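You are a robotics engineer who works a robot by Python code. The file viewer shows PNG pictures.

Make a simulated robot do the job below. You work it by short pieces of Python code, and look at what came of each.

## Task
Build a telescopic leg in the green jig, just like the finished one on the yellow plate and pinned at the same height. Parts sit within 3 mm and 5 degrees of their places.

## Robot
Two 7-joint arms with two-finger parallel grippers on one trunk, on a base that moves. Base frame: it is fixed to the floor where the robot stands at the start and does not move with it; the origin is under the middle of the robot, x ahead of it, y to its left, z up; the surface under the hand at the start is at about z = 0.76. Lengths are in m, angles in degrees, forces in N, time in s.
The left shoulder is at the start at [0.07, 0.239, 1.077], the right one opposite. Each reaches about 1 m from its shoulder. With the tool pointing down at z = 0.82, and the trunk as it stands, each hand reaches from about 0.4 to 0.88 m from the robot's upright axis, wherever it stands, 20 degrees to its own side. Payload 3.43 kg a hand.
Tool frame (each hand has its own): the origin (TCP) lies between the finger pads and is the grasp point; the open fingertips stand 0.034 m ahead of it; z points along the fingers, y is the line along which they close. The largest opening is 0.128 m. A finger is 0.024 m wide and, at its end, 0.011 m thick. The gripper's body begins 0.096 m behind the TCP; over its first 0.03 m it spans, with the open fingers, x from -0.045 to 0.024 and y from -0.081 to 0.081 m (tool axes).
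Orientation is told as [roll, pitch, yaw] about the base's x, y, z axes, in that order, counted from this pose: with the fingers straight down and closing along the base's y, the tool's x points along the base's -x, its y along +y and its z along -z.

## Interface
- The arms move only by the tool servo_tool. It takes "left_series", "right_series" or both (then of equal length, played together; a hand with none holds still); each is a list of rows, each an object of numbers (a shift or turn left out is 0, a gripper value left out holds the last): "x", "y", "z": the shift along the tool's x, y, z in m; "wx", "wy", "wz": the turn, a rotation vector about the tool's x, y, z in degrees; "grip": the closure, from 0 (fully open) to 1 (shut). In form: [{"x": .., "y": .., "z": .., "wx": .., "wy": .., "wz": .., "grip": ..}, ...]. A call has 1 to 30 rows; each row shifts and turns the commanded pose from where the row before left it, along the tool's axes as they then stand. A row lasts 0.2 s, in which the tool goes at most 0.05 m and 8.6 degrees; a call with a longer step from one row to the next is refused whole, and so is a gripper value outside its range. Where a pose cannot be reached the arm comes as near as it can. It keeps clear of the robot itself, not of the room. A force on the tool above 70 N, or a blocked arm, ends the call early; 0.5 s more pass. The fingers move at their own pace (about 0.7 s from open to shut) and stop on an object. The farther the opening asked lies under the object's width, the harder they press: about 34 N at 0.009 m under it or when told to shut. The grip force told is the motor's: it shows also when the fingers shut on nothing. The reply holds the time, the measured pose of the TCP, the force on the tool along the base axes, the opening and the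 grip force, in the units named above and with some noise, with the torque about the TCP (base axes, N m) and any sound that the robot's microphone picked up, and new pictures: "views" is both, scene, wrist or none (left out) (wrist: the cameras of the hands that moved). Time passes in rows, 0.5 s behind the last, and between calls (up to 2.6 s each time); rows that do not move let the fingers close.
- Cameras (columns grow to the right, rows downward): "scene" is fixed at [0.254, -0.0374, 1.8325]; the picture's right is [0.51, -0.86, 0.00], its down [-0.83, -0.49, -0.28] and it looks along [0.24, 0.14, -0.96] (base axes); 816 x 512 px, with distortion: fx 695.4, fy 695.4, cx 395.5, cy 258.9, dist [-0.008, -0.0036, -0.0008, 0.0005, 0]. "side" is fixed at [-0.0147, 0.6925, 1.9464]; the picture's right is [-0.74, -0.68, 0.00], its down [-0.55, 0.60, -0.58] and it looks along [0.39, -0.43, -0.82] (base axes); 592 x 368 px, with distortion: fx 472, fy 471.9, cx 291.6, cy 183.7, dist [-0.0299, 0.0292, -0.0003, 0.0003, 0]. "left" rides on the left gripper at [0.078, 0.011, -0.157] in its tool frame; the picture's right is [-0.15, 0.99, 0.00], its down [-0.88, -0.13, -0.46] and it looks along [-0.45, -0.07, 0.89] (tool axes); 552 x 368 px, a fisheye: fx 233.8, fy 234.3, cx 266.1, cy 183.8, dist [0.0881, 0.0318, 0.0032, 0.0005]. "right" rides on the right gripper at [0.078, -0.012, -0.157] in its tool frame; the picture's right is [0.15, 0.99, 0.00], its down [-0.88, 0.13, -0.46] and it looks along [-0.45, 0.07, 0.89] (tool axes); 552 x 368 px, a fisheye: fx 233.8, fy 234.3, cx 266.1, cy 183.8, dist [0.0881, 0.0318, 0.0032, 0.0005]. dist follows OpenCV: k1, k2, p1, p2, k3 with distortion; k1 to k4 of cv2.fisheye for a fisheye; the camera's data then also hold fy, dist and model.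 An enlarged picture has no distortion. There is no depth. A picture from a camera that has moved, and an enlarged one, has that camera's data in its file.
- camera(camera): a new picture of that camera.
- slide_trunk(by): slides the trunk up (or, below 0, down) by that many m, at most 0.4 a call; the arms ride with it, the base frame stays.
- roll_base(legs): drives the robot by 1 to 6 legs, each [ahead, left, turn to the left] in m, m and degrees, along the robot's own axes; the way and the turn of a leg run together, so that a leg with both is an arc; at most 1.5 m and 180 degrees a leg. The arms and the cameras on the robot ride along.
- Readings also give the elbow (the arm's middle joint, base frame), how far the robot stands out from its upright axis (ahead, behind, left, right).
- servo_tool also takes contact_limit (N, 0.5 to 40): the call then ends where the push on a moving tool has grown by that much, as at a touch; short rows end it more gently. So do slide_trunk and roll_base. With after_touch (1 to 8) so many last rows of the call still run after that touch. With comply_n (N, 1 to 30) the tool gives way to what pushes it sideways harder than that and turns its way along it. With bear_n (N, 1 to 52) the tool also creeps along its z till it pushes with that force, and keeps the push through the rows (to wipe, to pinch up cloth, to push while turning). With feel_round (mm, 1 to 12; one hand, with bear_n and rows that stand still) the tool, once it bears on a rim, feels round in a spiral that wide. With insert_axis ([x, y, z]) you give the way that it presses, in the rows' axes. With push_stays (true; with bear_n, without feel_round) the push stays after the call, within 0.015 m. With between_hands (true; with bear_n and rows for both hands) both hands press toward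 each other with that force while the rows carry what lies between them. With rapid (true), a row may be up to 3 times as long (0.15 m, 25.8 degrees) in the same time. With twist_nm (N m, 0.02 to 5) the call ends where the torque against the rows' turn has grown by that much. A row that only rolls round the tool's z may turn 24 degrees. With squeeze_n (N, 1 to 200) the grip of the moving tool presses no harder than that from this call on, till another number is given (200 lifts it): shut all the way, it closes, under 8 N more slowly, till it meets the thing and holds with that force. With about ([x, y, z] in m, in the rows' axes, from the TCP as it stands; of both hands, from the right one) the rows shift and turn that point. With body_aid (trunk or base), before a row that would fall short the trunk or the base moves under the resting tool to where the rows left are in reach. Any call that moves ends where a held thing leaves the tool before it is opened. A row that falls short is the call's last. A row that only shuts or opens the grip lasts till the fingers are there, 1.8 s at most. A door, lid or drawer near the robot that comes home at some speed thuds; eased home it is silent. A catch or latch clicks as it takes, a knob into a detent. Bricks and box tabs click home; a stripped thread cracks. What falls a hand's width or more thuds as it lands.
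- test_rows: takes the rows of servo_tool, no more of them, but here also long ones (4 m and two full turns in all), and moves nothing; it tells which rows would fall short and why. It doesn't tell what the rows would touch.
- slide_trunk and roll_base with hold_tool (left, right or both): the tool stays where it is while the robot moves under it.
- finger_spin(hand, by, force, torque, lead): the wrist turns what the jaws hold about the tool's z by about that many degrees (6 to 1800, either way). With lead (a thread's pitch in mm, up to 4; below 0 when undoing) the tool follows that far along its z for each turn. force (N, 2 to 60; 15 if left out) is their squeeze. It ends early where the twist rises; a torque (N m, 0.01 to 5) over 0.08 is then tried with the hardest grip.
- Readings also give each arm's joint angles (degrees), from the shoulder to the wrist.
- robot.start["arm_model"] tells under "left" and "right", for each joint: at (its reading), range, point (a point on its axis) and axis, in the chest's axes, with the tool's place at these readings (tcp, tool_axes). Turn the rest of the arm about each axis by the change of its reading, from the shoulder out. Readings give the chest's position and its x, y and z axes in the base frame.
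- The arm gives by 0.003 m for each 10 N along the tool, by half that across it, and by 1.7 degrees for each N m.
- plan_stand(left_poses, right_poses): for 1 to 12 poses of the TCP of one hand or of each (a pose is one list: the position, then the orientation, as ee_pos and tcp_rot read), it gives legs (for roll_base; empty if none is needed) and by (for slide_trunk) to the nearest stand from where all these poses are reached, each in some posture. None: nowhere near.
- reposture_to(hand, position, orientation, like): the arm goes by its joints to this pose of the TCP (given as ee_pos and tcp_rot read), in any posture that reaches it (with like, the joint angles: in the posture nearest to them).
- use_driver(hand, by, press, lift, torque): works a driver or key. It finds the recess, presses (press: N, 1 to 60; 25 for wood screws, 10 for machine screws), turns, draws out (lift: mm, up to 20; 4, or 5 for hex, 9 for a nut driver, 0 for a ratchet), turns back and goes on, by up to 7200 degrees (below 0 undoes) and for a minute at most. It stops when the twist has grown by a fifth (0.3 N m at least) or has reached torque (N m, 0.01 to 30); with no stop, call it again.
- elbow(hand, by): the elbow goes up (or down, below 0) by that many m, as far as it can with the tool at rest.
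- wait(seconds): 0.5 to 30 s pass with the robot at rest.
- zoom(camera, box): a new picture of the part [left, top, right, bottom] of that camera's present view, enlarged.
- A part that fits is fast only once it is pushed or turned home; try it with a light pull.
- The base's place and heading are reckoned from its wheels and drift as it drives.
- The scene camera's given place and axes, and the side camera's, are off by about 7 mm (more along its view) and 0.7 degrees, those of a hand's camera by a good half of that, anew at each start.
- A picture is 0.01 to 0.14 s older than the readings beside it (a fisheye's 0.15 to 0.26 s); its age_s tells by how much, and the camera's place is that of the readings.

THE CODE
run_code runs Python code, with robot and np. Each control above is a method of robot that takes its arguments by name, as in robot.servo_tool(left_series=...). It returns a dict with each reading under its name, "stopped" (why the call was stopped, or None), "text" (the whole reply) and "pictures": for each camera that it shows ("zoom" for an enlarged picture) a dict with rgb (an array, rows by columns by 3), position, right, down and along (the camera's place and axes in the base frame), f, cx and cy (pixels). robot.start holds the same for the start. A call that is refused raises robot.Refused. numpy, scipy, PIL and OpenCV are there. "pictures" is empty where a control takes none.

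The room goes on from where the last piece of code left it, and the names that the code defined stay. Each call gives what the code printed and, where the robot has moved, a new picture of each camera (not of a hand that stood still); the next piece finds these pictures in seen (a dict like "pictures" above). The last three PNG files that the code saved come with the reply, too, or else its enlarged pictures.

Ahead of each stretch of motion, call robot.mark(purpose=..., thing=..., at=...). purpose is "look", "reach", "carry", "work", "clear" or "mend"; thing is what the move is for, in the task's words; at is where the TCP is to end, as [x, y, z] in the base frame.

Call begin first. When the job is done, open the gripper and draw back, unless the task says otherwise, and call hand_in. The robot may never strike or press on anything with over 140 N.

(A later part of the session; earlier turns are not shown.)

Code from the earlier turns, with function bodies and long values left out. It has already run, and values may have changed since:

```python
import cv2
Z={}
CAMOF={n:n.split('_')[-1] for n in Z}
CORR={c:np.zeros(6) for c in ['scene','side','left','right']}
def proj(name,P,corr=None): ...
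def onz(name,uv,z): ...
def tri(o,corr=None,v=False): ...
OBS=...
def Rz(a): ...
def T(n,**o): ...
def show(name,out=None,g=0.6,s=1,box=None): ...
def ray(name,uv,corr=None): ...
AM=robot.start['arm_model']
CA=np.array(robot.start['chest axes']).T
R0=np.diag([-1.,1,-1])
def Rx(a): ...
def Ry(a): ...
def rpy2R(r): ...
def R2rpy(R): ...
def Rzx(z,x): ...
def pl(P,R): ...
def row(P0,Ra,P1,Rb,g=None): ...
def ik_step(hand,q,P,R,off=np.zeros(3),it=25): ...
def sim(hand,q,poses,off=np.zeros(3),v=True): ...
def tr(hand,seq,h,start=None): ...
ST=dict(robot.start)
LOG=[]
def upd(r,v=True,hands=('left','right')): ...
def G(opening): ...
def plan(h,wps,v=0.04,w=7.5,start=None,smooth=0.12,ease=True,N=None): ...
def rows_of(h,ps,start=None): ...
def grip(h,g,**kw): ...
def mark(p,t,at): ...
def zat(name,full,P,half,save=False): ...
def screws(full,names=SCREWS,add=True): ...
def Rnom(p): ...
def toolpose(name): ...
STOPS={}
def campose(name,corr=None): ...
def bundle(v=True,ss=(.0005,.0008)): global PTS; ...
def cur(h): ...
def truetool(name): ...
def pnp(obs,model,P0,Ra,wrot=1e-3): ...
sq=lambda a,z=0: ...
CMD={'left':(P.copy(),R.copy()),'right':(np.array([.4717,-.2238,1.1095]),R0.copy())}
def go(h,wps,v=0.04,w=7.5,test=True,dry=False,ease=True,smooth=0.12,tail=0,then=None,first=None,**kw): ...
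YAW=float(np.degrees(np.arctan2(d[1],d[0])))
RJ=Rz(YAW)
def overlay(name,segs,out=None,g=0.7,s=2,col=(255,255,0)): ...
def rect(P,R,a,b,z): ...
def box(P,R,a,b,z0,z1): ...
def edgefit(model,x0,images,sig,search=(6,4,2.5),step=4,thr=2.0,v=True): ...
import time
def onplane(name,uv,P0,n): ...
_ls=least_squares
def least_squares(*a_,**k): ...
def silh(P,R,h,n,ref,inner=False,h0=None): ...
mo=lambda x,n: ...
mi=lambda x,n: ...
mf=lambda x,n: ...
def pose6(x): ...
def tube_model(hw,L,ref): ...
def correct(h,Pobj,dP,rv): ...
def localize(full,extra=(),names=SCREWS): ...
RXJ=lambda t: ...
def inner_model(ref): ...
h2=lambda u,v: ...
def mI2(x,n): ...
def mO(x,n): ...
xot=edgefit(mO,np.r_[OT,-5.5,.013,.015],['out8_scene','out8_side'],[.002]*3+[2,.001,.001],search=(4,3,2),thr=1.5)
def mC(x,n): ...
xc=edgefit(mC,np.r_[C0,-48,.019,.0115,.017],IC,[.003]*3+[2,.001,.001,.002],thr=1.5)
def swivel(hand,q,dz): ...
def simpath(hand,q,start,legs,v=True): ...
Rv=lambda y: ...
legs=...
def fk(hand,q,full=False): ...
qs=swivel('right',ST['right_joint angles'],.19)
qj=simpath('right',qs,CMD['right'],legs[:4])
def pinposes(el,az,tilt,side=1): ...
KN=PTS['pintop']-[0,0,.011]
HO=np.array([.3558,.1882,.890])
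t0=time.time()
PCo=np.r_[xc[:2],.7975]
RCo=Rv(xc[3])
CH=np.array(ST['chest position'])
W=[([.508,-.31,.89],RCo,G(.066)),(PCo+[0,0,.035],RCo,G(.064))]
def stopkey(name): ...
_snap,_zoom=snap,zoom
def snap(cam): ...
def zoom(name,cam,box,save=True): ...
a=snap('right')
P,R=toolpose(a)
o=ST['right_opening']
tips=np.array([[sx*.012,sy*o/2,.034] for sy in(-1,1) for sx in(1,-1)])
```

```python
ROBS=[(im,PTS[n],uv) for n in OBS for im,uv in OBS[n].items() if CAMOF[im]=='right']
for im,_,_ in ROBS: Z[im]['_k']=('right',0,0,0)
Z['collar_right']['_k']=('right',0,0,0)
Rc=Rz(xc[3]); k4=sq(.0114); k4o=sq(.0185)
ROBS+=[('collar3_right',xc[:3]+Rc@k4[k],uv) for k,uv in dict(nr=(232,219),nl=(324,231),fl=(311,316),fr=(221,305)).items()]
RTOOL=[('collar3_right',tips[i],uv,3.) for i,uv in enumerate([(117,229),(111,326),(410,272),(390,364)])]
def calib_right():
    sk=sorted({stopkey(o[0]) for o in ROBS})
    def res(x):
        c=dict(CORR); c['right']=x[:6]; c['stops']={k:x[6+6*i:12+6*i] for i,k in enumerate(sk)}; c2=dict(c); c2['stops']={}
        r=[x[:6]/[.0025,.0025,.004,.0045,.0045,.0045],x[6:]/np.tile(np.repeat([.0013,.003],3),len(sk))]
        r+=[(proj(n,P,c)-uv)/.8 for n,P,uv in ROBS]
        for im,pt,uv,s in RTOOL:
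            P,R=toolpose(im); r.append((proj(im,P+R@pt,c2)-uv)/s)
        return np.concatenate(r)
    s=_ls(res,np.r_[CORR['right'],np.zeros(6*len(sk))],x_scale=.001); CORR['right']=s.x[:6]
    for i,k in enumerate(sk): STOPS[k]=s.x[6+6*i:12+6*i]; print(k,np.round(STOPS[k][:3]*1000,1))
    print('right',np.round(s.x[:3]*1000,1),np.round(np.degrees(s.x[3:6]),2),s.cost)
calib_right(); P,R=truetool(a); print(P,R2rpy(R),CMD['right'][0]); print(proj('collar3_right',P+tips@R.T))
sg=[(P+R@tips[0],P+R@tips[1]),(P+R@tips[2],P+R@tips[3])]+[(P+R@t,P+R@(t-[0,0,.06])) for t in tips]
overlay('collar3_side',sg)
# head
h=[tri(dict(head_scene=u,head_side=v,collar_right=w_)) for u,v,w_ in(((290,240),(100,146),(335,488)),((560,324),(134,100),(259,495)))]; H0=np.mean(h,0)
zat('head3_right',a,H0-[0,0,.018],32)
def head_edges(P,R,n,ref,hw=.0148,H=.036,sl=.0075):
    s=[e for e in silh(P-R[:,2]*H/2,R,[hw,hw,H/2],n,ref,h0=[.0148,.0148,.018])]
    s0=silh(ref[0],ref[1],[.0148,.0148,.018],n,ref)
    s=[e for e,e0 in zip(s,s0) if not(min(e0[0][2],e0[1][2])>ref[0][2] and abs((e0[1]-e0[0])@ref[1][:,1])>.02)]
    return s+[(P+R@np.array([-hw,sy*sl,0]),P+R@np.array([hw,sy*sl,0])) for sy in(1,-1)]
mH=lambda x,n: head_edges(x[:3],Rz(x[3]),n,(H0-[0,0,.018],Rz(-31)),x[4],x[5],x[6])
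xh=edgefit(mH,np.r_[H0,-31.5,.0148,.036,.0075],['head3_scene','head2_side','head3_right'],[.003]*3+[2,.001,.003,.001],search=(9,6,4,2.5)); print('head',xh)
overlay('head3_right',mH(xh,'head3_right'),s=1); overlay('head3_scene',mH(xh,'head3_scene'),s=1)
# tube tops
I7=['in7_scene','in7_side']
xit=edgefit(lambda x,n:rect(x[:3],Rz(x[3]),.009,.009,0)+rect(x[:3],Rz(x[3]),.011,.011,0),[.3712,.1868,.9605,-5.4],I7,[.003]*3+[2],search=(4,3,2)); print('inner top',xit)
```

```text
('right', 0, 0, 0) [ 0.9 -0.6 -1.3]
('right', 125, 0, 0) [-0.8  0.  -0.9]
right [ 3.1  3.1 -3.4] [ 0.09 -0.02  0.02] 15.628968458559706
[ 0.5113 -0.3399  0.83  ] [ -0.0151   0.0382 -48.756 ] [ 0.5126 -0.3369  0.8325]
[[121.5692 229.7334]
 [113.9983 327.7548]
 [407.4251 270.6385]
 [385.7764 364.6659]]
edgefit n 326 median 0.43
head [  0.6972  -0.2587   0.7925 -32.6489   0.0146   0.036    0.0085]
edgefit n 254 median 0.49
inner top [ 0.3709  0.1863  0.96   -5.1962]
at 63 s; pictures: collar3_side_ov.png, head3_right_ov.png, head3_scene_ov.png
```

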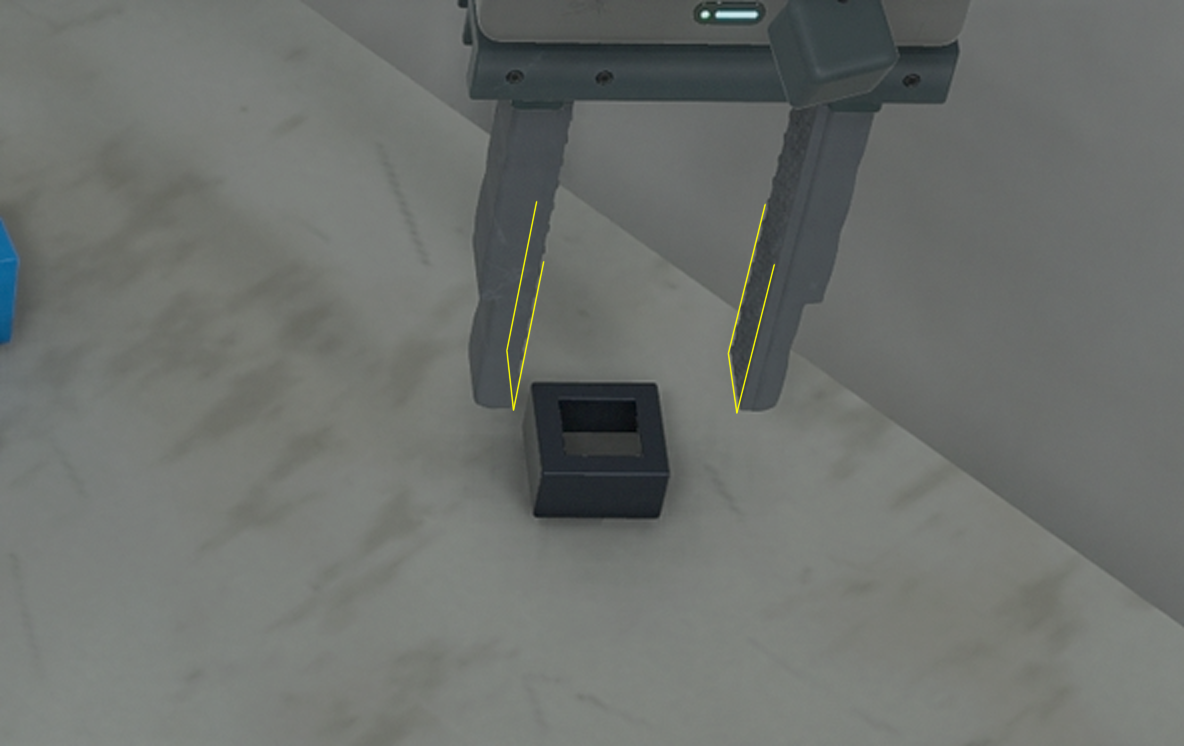

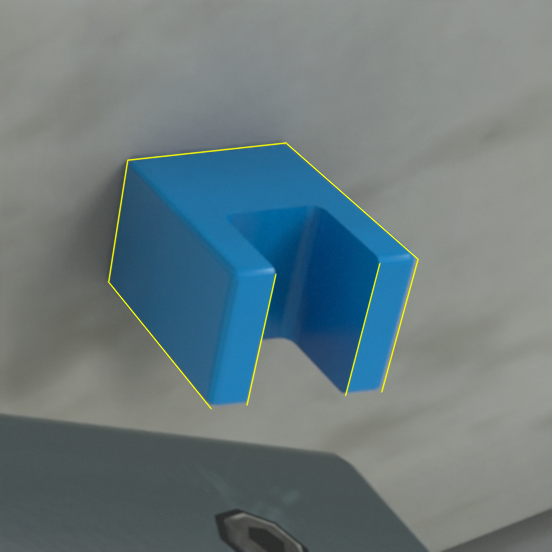

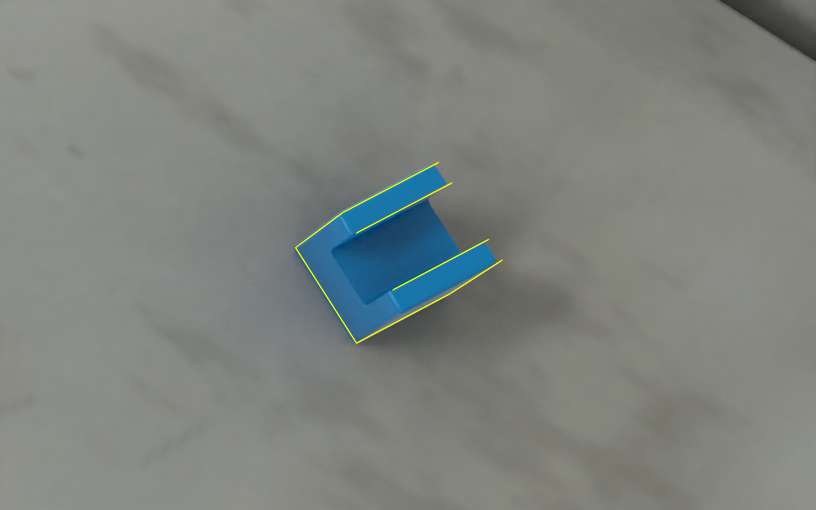

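```python
CMD['right']=truetool(a); PCo=np.r_[xc[:2],.7972]
go('right',[(PCo+[0,0,.018],RCo),(PCo,RCo)],v=.012,then=1)
a=snap('right'); zoom('collar4_right','right',[205,110,325,230],False)
P,R=toolpose(a)
def inhand_collar(n):
    P,R=truetool(n); c0=P+R@[0,0,.0196]; Rr=R@R0
    def m(x,n):
        Rx_=Rr@Rz(x[3]); c=c0+Rr@x[:3]; r=rect(c,Rx_,.0188,.0188,0)
        return rect(c,Rx_,.0114,.0114,0)+[r[0],r[2],rect(c,Rx_,.0188,.0188,-.0187)[2]]
    x=edgefit(m,np.zeros(4),[n],[.002,.002,.001,1],search=(9,6,4,2.5),thr=1.5); overlay(n,m(x,n),g=.5)
    return R.T@(c0+Rr@x[:3]-P),x[3]
tC,yC=inhand_collar('collar4_right'); print(tC,yC)
```

```text
time_s: 65.7
right_ee_pos: [0.5136, -0.3356, 0.7999]
right_tcp_rot: [-0.2, 0.1, -48.0]
right_contact_force: [0.2, -0.3, -0.5]
right_torque: [0.0, 0.0, -0.01]
right_opening: 0.0374
right_grip_force: 34.0
right_joint angles: [80.4, 49.5, -124.5, 102.6, -108.7, 51.4, -70.5]
right_elbow: [0.3607, -0.5479, 1.2574]
right joints allow a turn about the tool's z of: [250.0, -110.0]
robot x, y, heading: [0.0001, 0.0034, 0.1]
chest position: [0.0045, 0.0003, 1.3248]
rows 6 stopped None at [ 0.514  -0.3372  0.7988] off mm [ 1.4 -0.4  1.6] deg [0.09 0.2  0.48]
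edgefit n 172 median 0.52
[-0.0015 -0.0004  0.023 ] -0.1561249362530641
at 66 s; pictures: scene, right, side, collar4_right_ov.png
```

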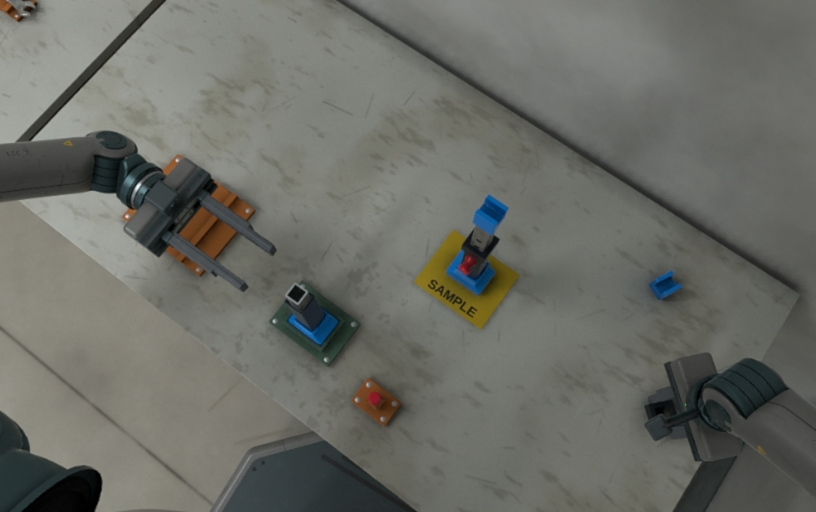

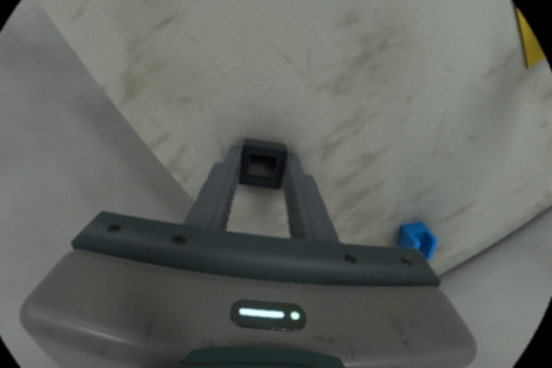

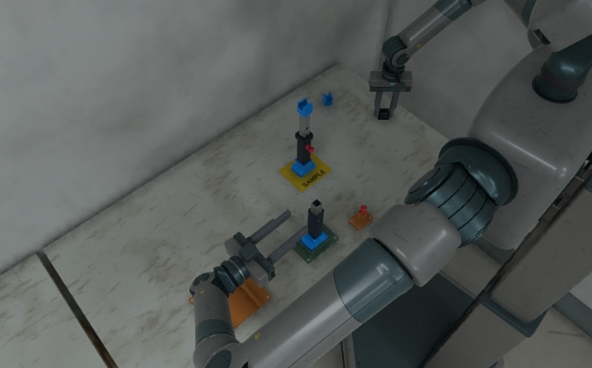

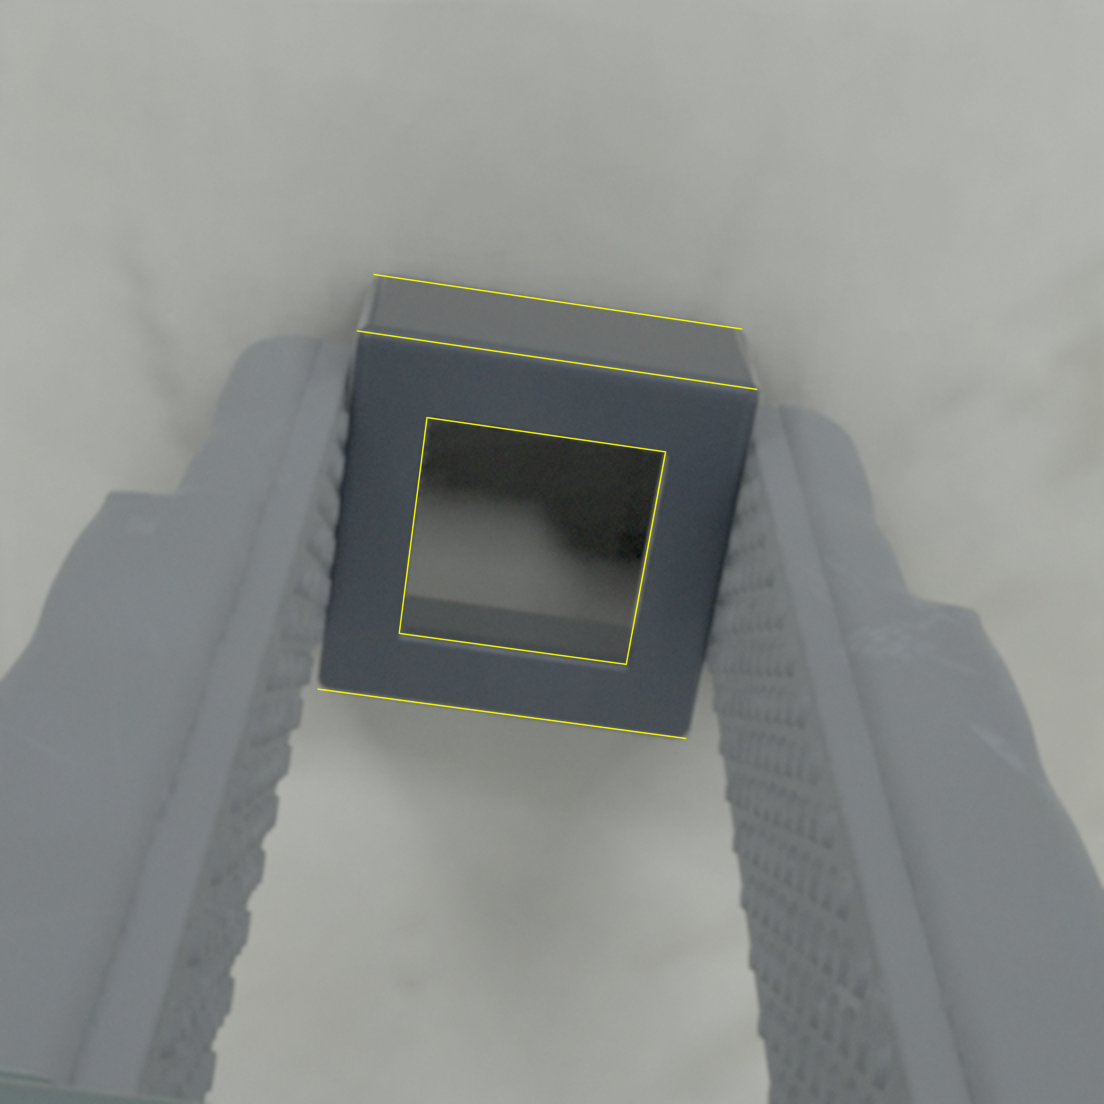

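```python
P,R=CMD['right']; RT=Rv(-95.2); PT=np.r_[xit[:2],0]+[0,0.001,1.006]
W=[(P+[-.003,.02,.035],R),([.40,-.03,.985],Rv(-85)),(PT+[0,-.012,.012],RT),(PT,RT)]
simpath('right',ST['right_joint angles'],CMD['right'],[('jig',W)])
mark('carry','black collar',PT-[0,0,.05])
go('right',W)
a=snap('right'); P,R=localize(a)
zoom('collar5_right','right',[205,100,325,220],False); zoom('collar5_left','left',[215,100,315,190],False); zoom('collar5_side','side',[285,175,345,240],False); zoom('collar5_scene','scene',[262,255,347,340],False)
show('collar5_right',g=.5,s=1.5);show('collar5_left',g=.5,s=1.5);show('collar5_side',g=.5,s=1.5)
```

```text
jig [  86.  -10. -100.  104.  -96.   82.   30.] err 0.0001 wall 0.118 elbow [ 0.48 -0.13  1.29]
time_s: 70.5
right_ee_pos: [0.3681, 0.1858, 1.008]
right_tcp_rot: [0.0, -0.2, -94.7]
right_contact_force: [-0.3, -0.1, -0.7]
right_torque: [0.0, 0.02, -0.01]
right_opening: 0.0374
right_grip_force: 33.2
right_joint angles: [86.6, -10.7, -99.6, 105.4, -95.7, 82.4, 31.5]
right_elbow: [0.4841, -0.1257, 1.297]
right joints allow a turn about the tool's z of: [140.0, -200.0]
robot x, y, heading: [0.0001, 0.0034, 0.1]
chest position: [0.0046, 0.004, 1.324]
rows 18 stopped None at [0.3683 0.1857 1.0079] off mm [-2.6 -1.6  1.9] deg [-0.16  0.04  0.49]
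v61_right {'jfl': [1.1, -2.6], 'pfr': [1.2, -2.6]}
loc n 2 max res 0.9 [-0.4 -1.2 -1.2] [ 0.15 -0.07 -0.02] tool [0.3676 0.1877 1.0083] [ -0.1156  -0.0259 -94.7301]
at 70 s; pictures: scene, right, left, side, collar5_right.png, collar5_left.png, collar5_side.png
```

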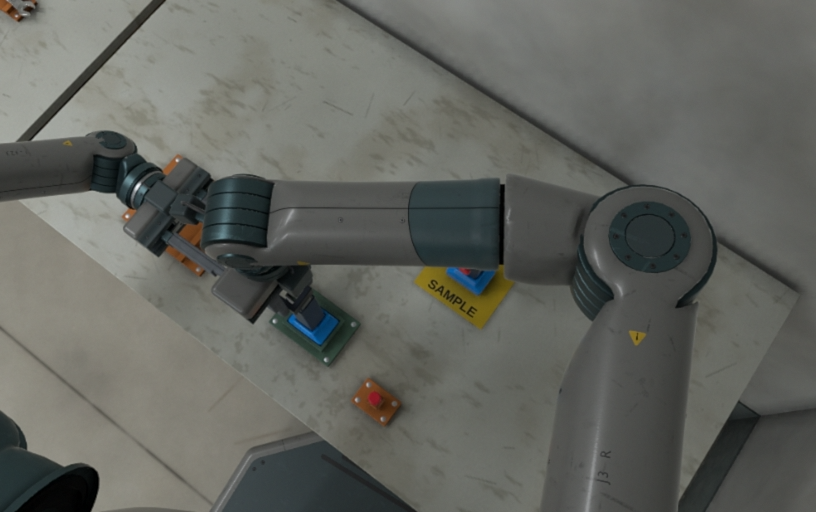

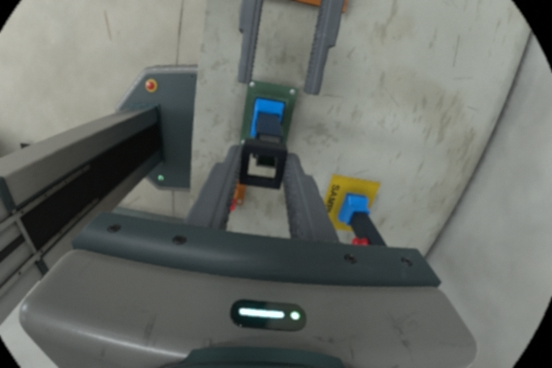

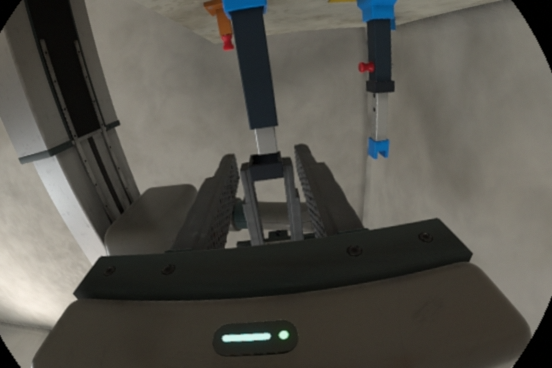

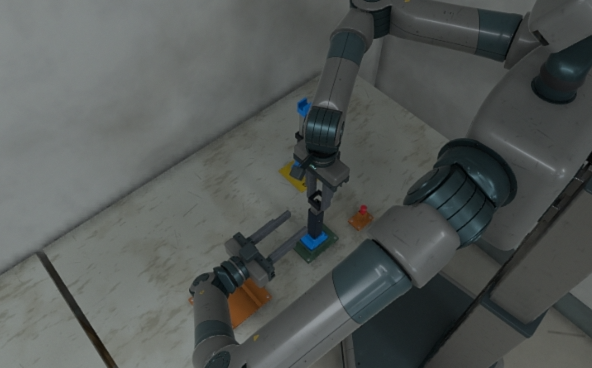

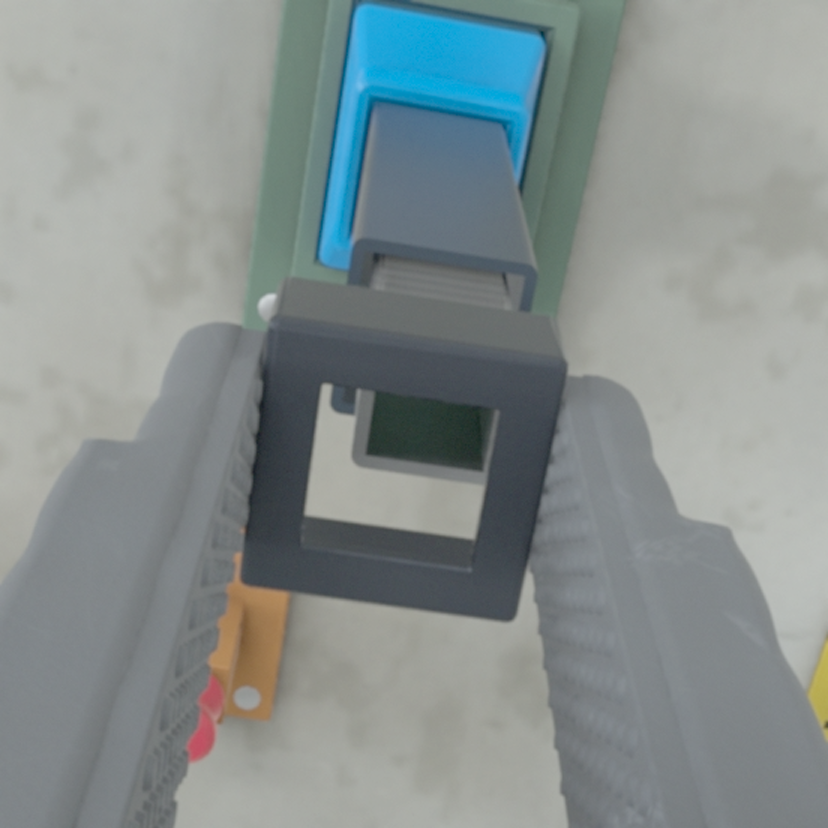

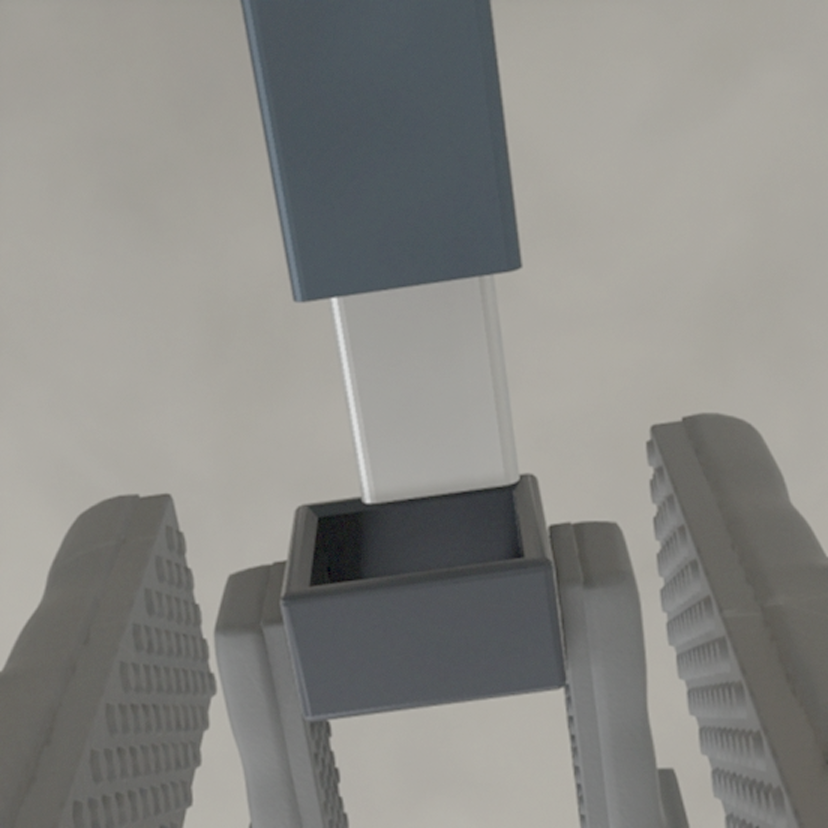

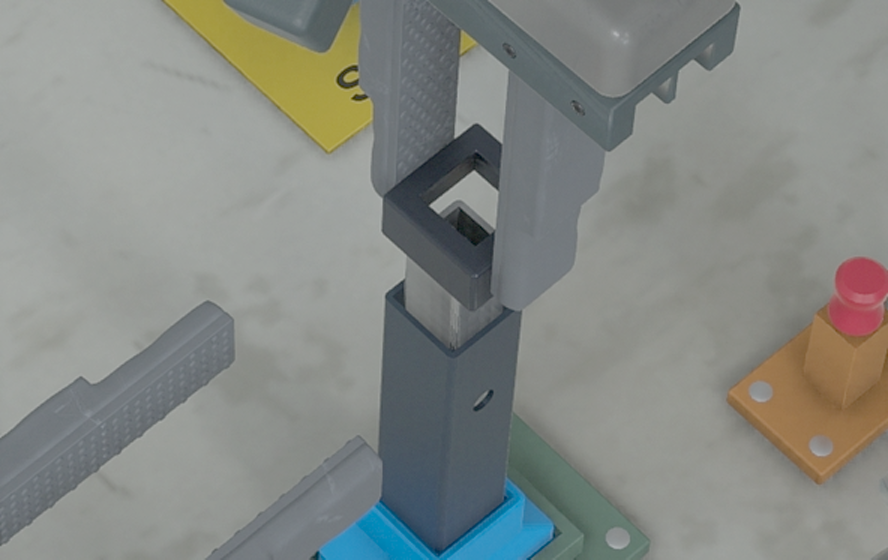

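```python
def shiftcam(n,segs,search=(12,8,5,3,2),thr=1.5):
    x=edgefit(lambda x,n:[(A+x,B+x) for A,B in segs],np.zeros(3),[n],[.001]*3,search=search,thr=thr)
    k=stopkey(n); s=STOPS.get(k,np.zeros(6)).copy(); s[:3]-=Z[n]['_R'].T@x; STOPS[k]=s; print(n,'cam shift',np.round(-x*1000,1))
Ro=Rz(xot[3]); Ri_=Rz(xit[3]); OT=xot[:3].copy(); IT=xit[:3].copy()
V=lambda P,R,x,y,z0,z1:(P+R@np.array([x,y,z0]),P+R@np.array([x,y,z1]))
sL=[V(OT,Ro,s*.0149,.0135,0,-.035) for s in(1,-1)]+[rect(OT,Ro,.014,.015,0)[3]]+[V(IT,Ri_,s*.0109,.0095,0,-.03) for s in(1,-1)]+[rect(IT,Ri_,.01,.011,0)[3]]
sR=[V(OT,Ro,s*.0149,.0135,0,-.11) for s in(1,-1)]+[rect(OT,Ro,.013,.015,0)[3],rect(OT,Ro,.013,.013,0)[3],rect(IT,Ri_,.01,.011,0)[1],rect(IT,Ri_,.009,.009,0)[1]]
shiftcam('collar5_left',sL); shiftcam('collar5_right',sR,search=(6,4,3,2))
def mCol(x,n):
    P,R=pose6(x); t=rect(P,R,.0188,.0188,0); b=rect(P,R,.0188,.0188,-.0187); i=rect(P,R,.0114,.0114,0)
    if 'right' in n: return i+[t[1],b[3]]
    if 'left' in n: return [t[3],b[1]]+[V(P,R,s*.0188,.018,0,-.0187) for s in(1,-1)]+[b[0],b[2]]
    return [t[0],b[3],i[3],V(P,R,.0185,.0185,0,-.0187)]
P,R=truetool(a); c0=P+R@tC; I3=['collar5_right','collar5_left','collar5_side']
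xk=edgefit(mCol,np.r_[c0,0,0,1.2],I3,[.003]*3+[.3,.3,1],search=(10,7,4,2.5),thr=1.5); print(c0,xk,'yaw',YAW+xk[5],RJ.T@(xk[:3]-IT),RJ.T@(xk[:3]-OT))
overlay('collar5_right',mCol(xk,'right')+sR,g=.5);overlay('collar5_left',mCol(xk,'left')+sL,g=.5);overlay('collar5_side',mCol(xk,'side'),g=.5)
```

```text
edgefit n 152 median 0.26
collar5_left cam shift [-2.  -0.5 -1.5]
edgefit n 103 median 0.25
collar5_right cam shift [-0.4  0.5  2.8]
edgefit n 304 median 0.61
[0.3666 0.1867 0.988 ] [0.3666 0.1867 0.9881 0.4069 1.2486 1.0191] yaw -5.129009047292968 [-0.0043 -0.      0.0281] [-0.0041 -0.0005  0.058 ]
at 70 s; pictures: collar5_right_ov.png, collar5_left_ov.png, collar5_side_ov.png
```

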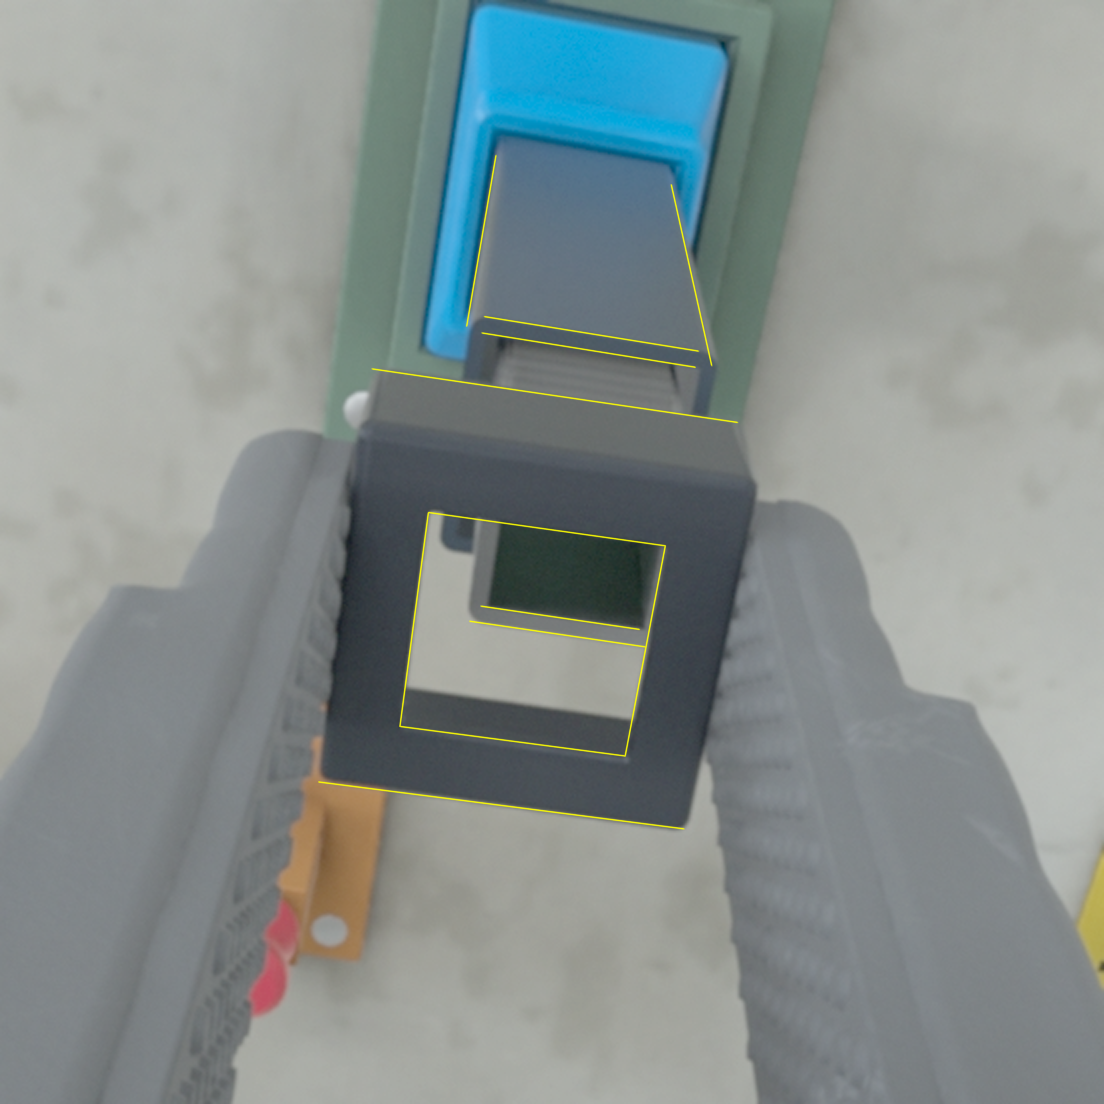

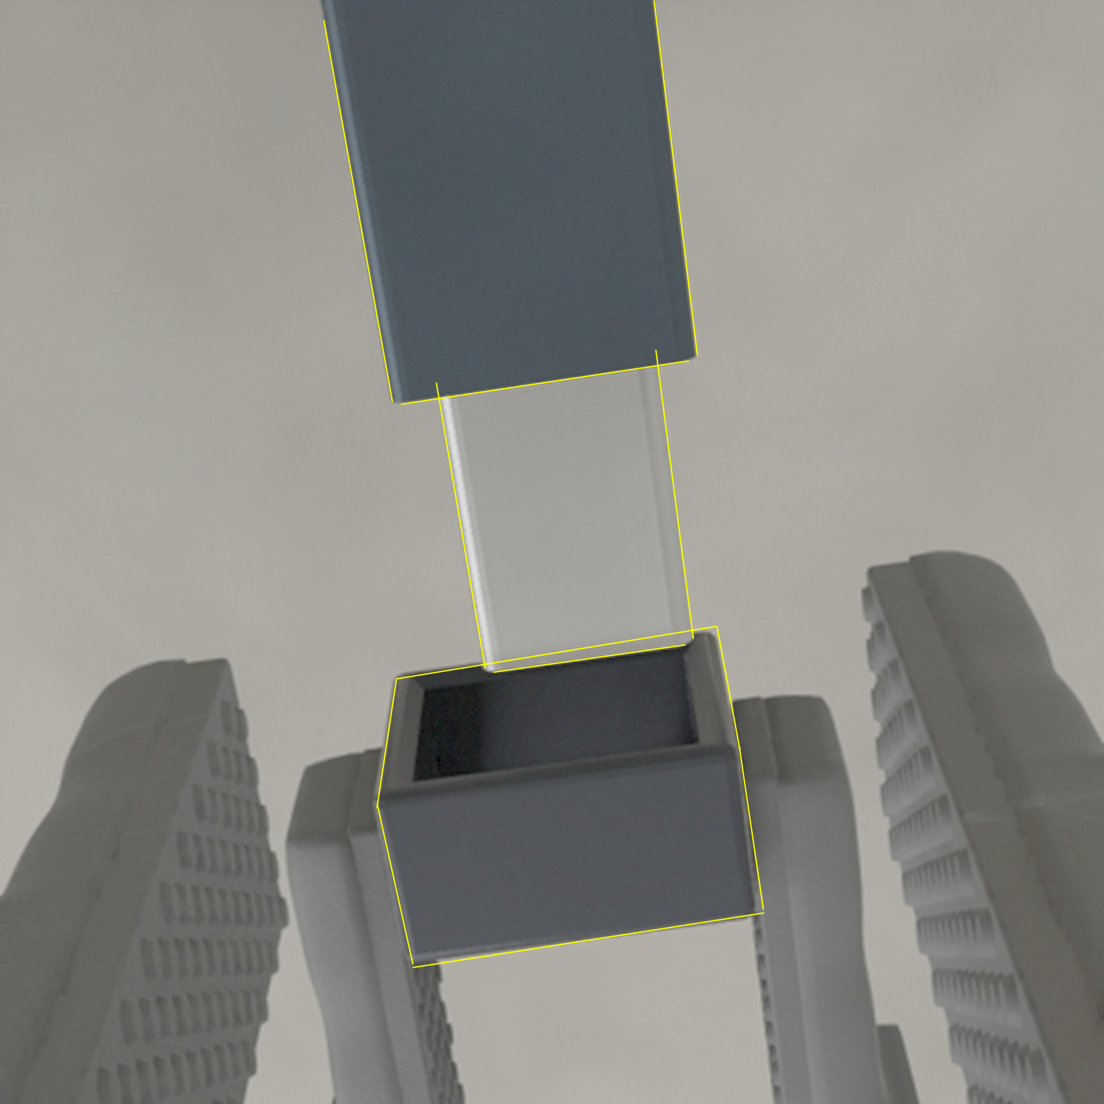

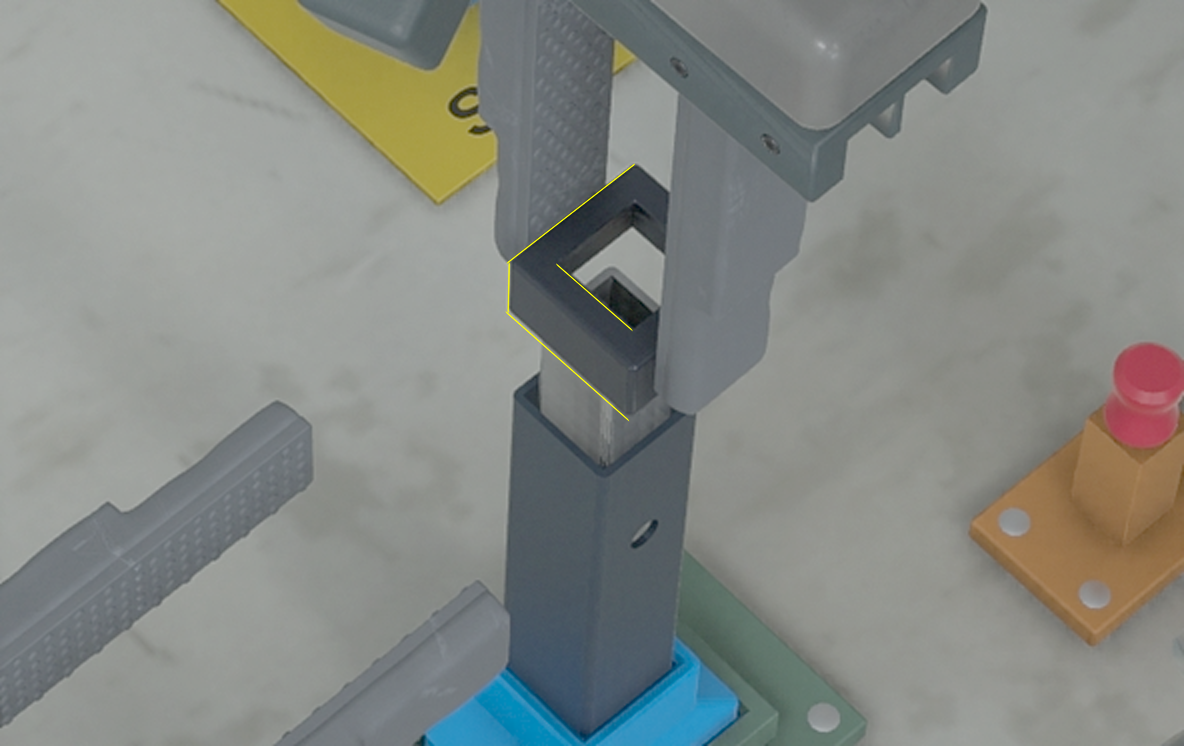

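```python
P,R=CMD['right']; P=xk[:3]-R@tC; CMD['right']=(P,R); R1=Rz(-.2)@R; P1=P+RJ@[.0044,0.0001,0]
go('right',[(P1-[0,0,.007],R1),(P1-[0,0,.019],R1)],v=.004,contact_limit=4)
def meas_collar(tag,c0):
    a=snap('right'); localize(a)
    ns=[f'collar{tag}_{c}' for c in('right','left','side')]
    zoom(ns[0],'right',[205,100,325,220],False); zoom(ns[1],'left',[215,100,315,190],False); zoom(ns[2],'side',[285,175,345,240],False)
    shiftcam(ns[1],sL[:5]); shiftcam(ns[0],sR[:2]+sR[4:],search=(10,6,4,3,2))
    x=edgefit(mCol2,np.r_[c0,0,0,.8],ns,[.003]*3+[.05,.05,1],search=(10,7,4,2.5),thr=1.5); print(x,'yaw',YAW+x[5],RJ.T@(x[:3]-IT),RJ.T@(x[:3]-OT))
    overlay(ns[0],mCol2(x,'right')+sR[4:],g=.5);overlay(ns[1],mCol2(x,'left')+sL,g=.5);overlay(ns[2],mCol2(x,'side'),g=.5)
    return x
def mCol2(x,n):
    P,R=pose6(x); t=rect(P,R,.0186,.0186,-.0002); b=rect(P,R,.0186,.0186,-.018); i=rect(P,R,.0114,.0114,0)
    if 'right' in n: return i+[t[1],b[3]]
    if 'left' in n: return [t[3]]+[V(P,R,s*.0188,.018,0,-.018) for s in(1,-1)]
    return [t[0],b[3],i[3],V(P,R,.0185,.0185,0,-.018)]
xk=meas_collar(6,IT+[0,0,.009])
```

```text
time_s: 72.4
right_ee_pos: [0.3707, 0.1856, 0.9902]
right_tcp_rot: [0.0, -0.2, -94.7]
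right_contact_force: [-0.1, 0.5, 0.5]
right_torque: [0.02, 0.0, 0.0]
right_opening: 0.0374
right_grip_force: 33.5
right_joint angles: [85.1, -10.7, -101.2, 104.4, -97.4, 81.4, 30.8]
right_elbow: [0.4833, -0.1271, 1.2843]
right joints allow a turn about the tool's z of: [140.0, -200.0]
robot x, y, heading: [0.0001, 0.0034, 0.1]
chest position: [0.0046, 0.0039, 1.324]
rows 8 stopped None at [0.3711 0.185  0.9882] off mm [-0.4 -2.8 -3.9] deg [-0.05  0.03  0.53]
v64_right {'jfl': [0.6, -1.8], 'jnl': [1.3, -1.6], 'pfr': [0.5, -0.1]}
loc n 3 max res 2.4 [-0.5 -0.  -3.1] [ 0.07  0.02 -0.19] tool [0.3705 0.1866 0.9908] [ -0.0988   0.0101 -94.6936]
edgefit n 118 median 0.28
collar6_left cam shift [-1.9 -0.2 -1.5]
edgefit n 96 median 0.52
collar6_right cam shift [-0.5 -1.1 -5.1]
edgefit n 222 median 0.57
[ 0.3698  0.1869  0.9695  2.7143 -0.0133  1.3521] yaw -4.796083980683075 [-0.0012  0.0004  0.0096] [-0.0009 -0.0001  0.0394]
at 72 s; pictures: scene, right, side, collar6_right_ov.png, collar6_left_ov.png, collar6_side_ov.png
```

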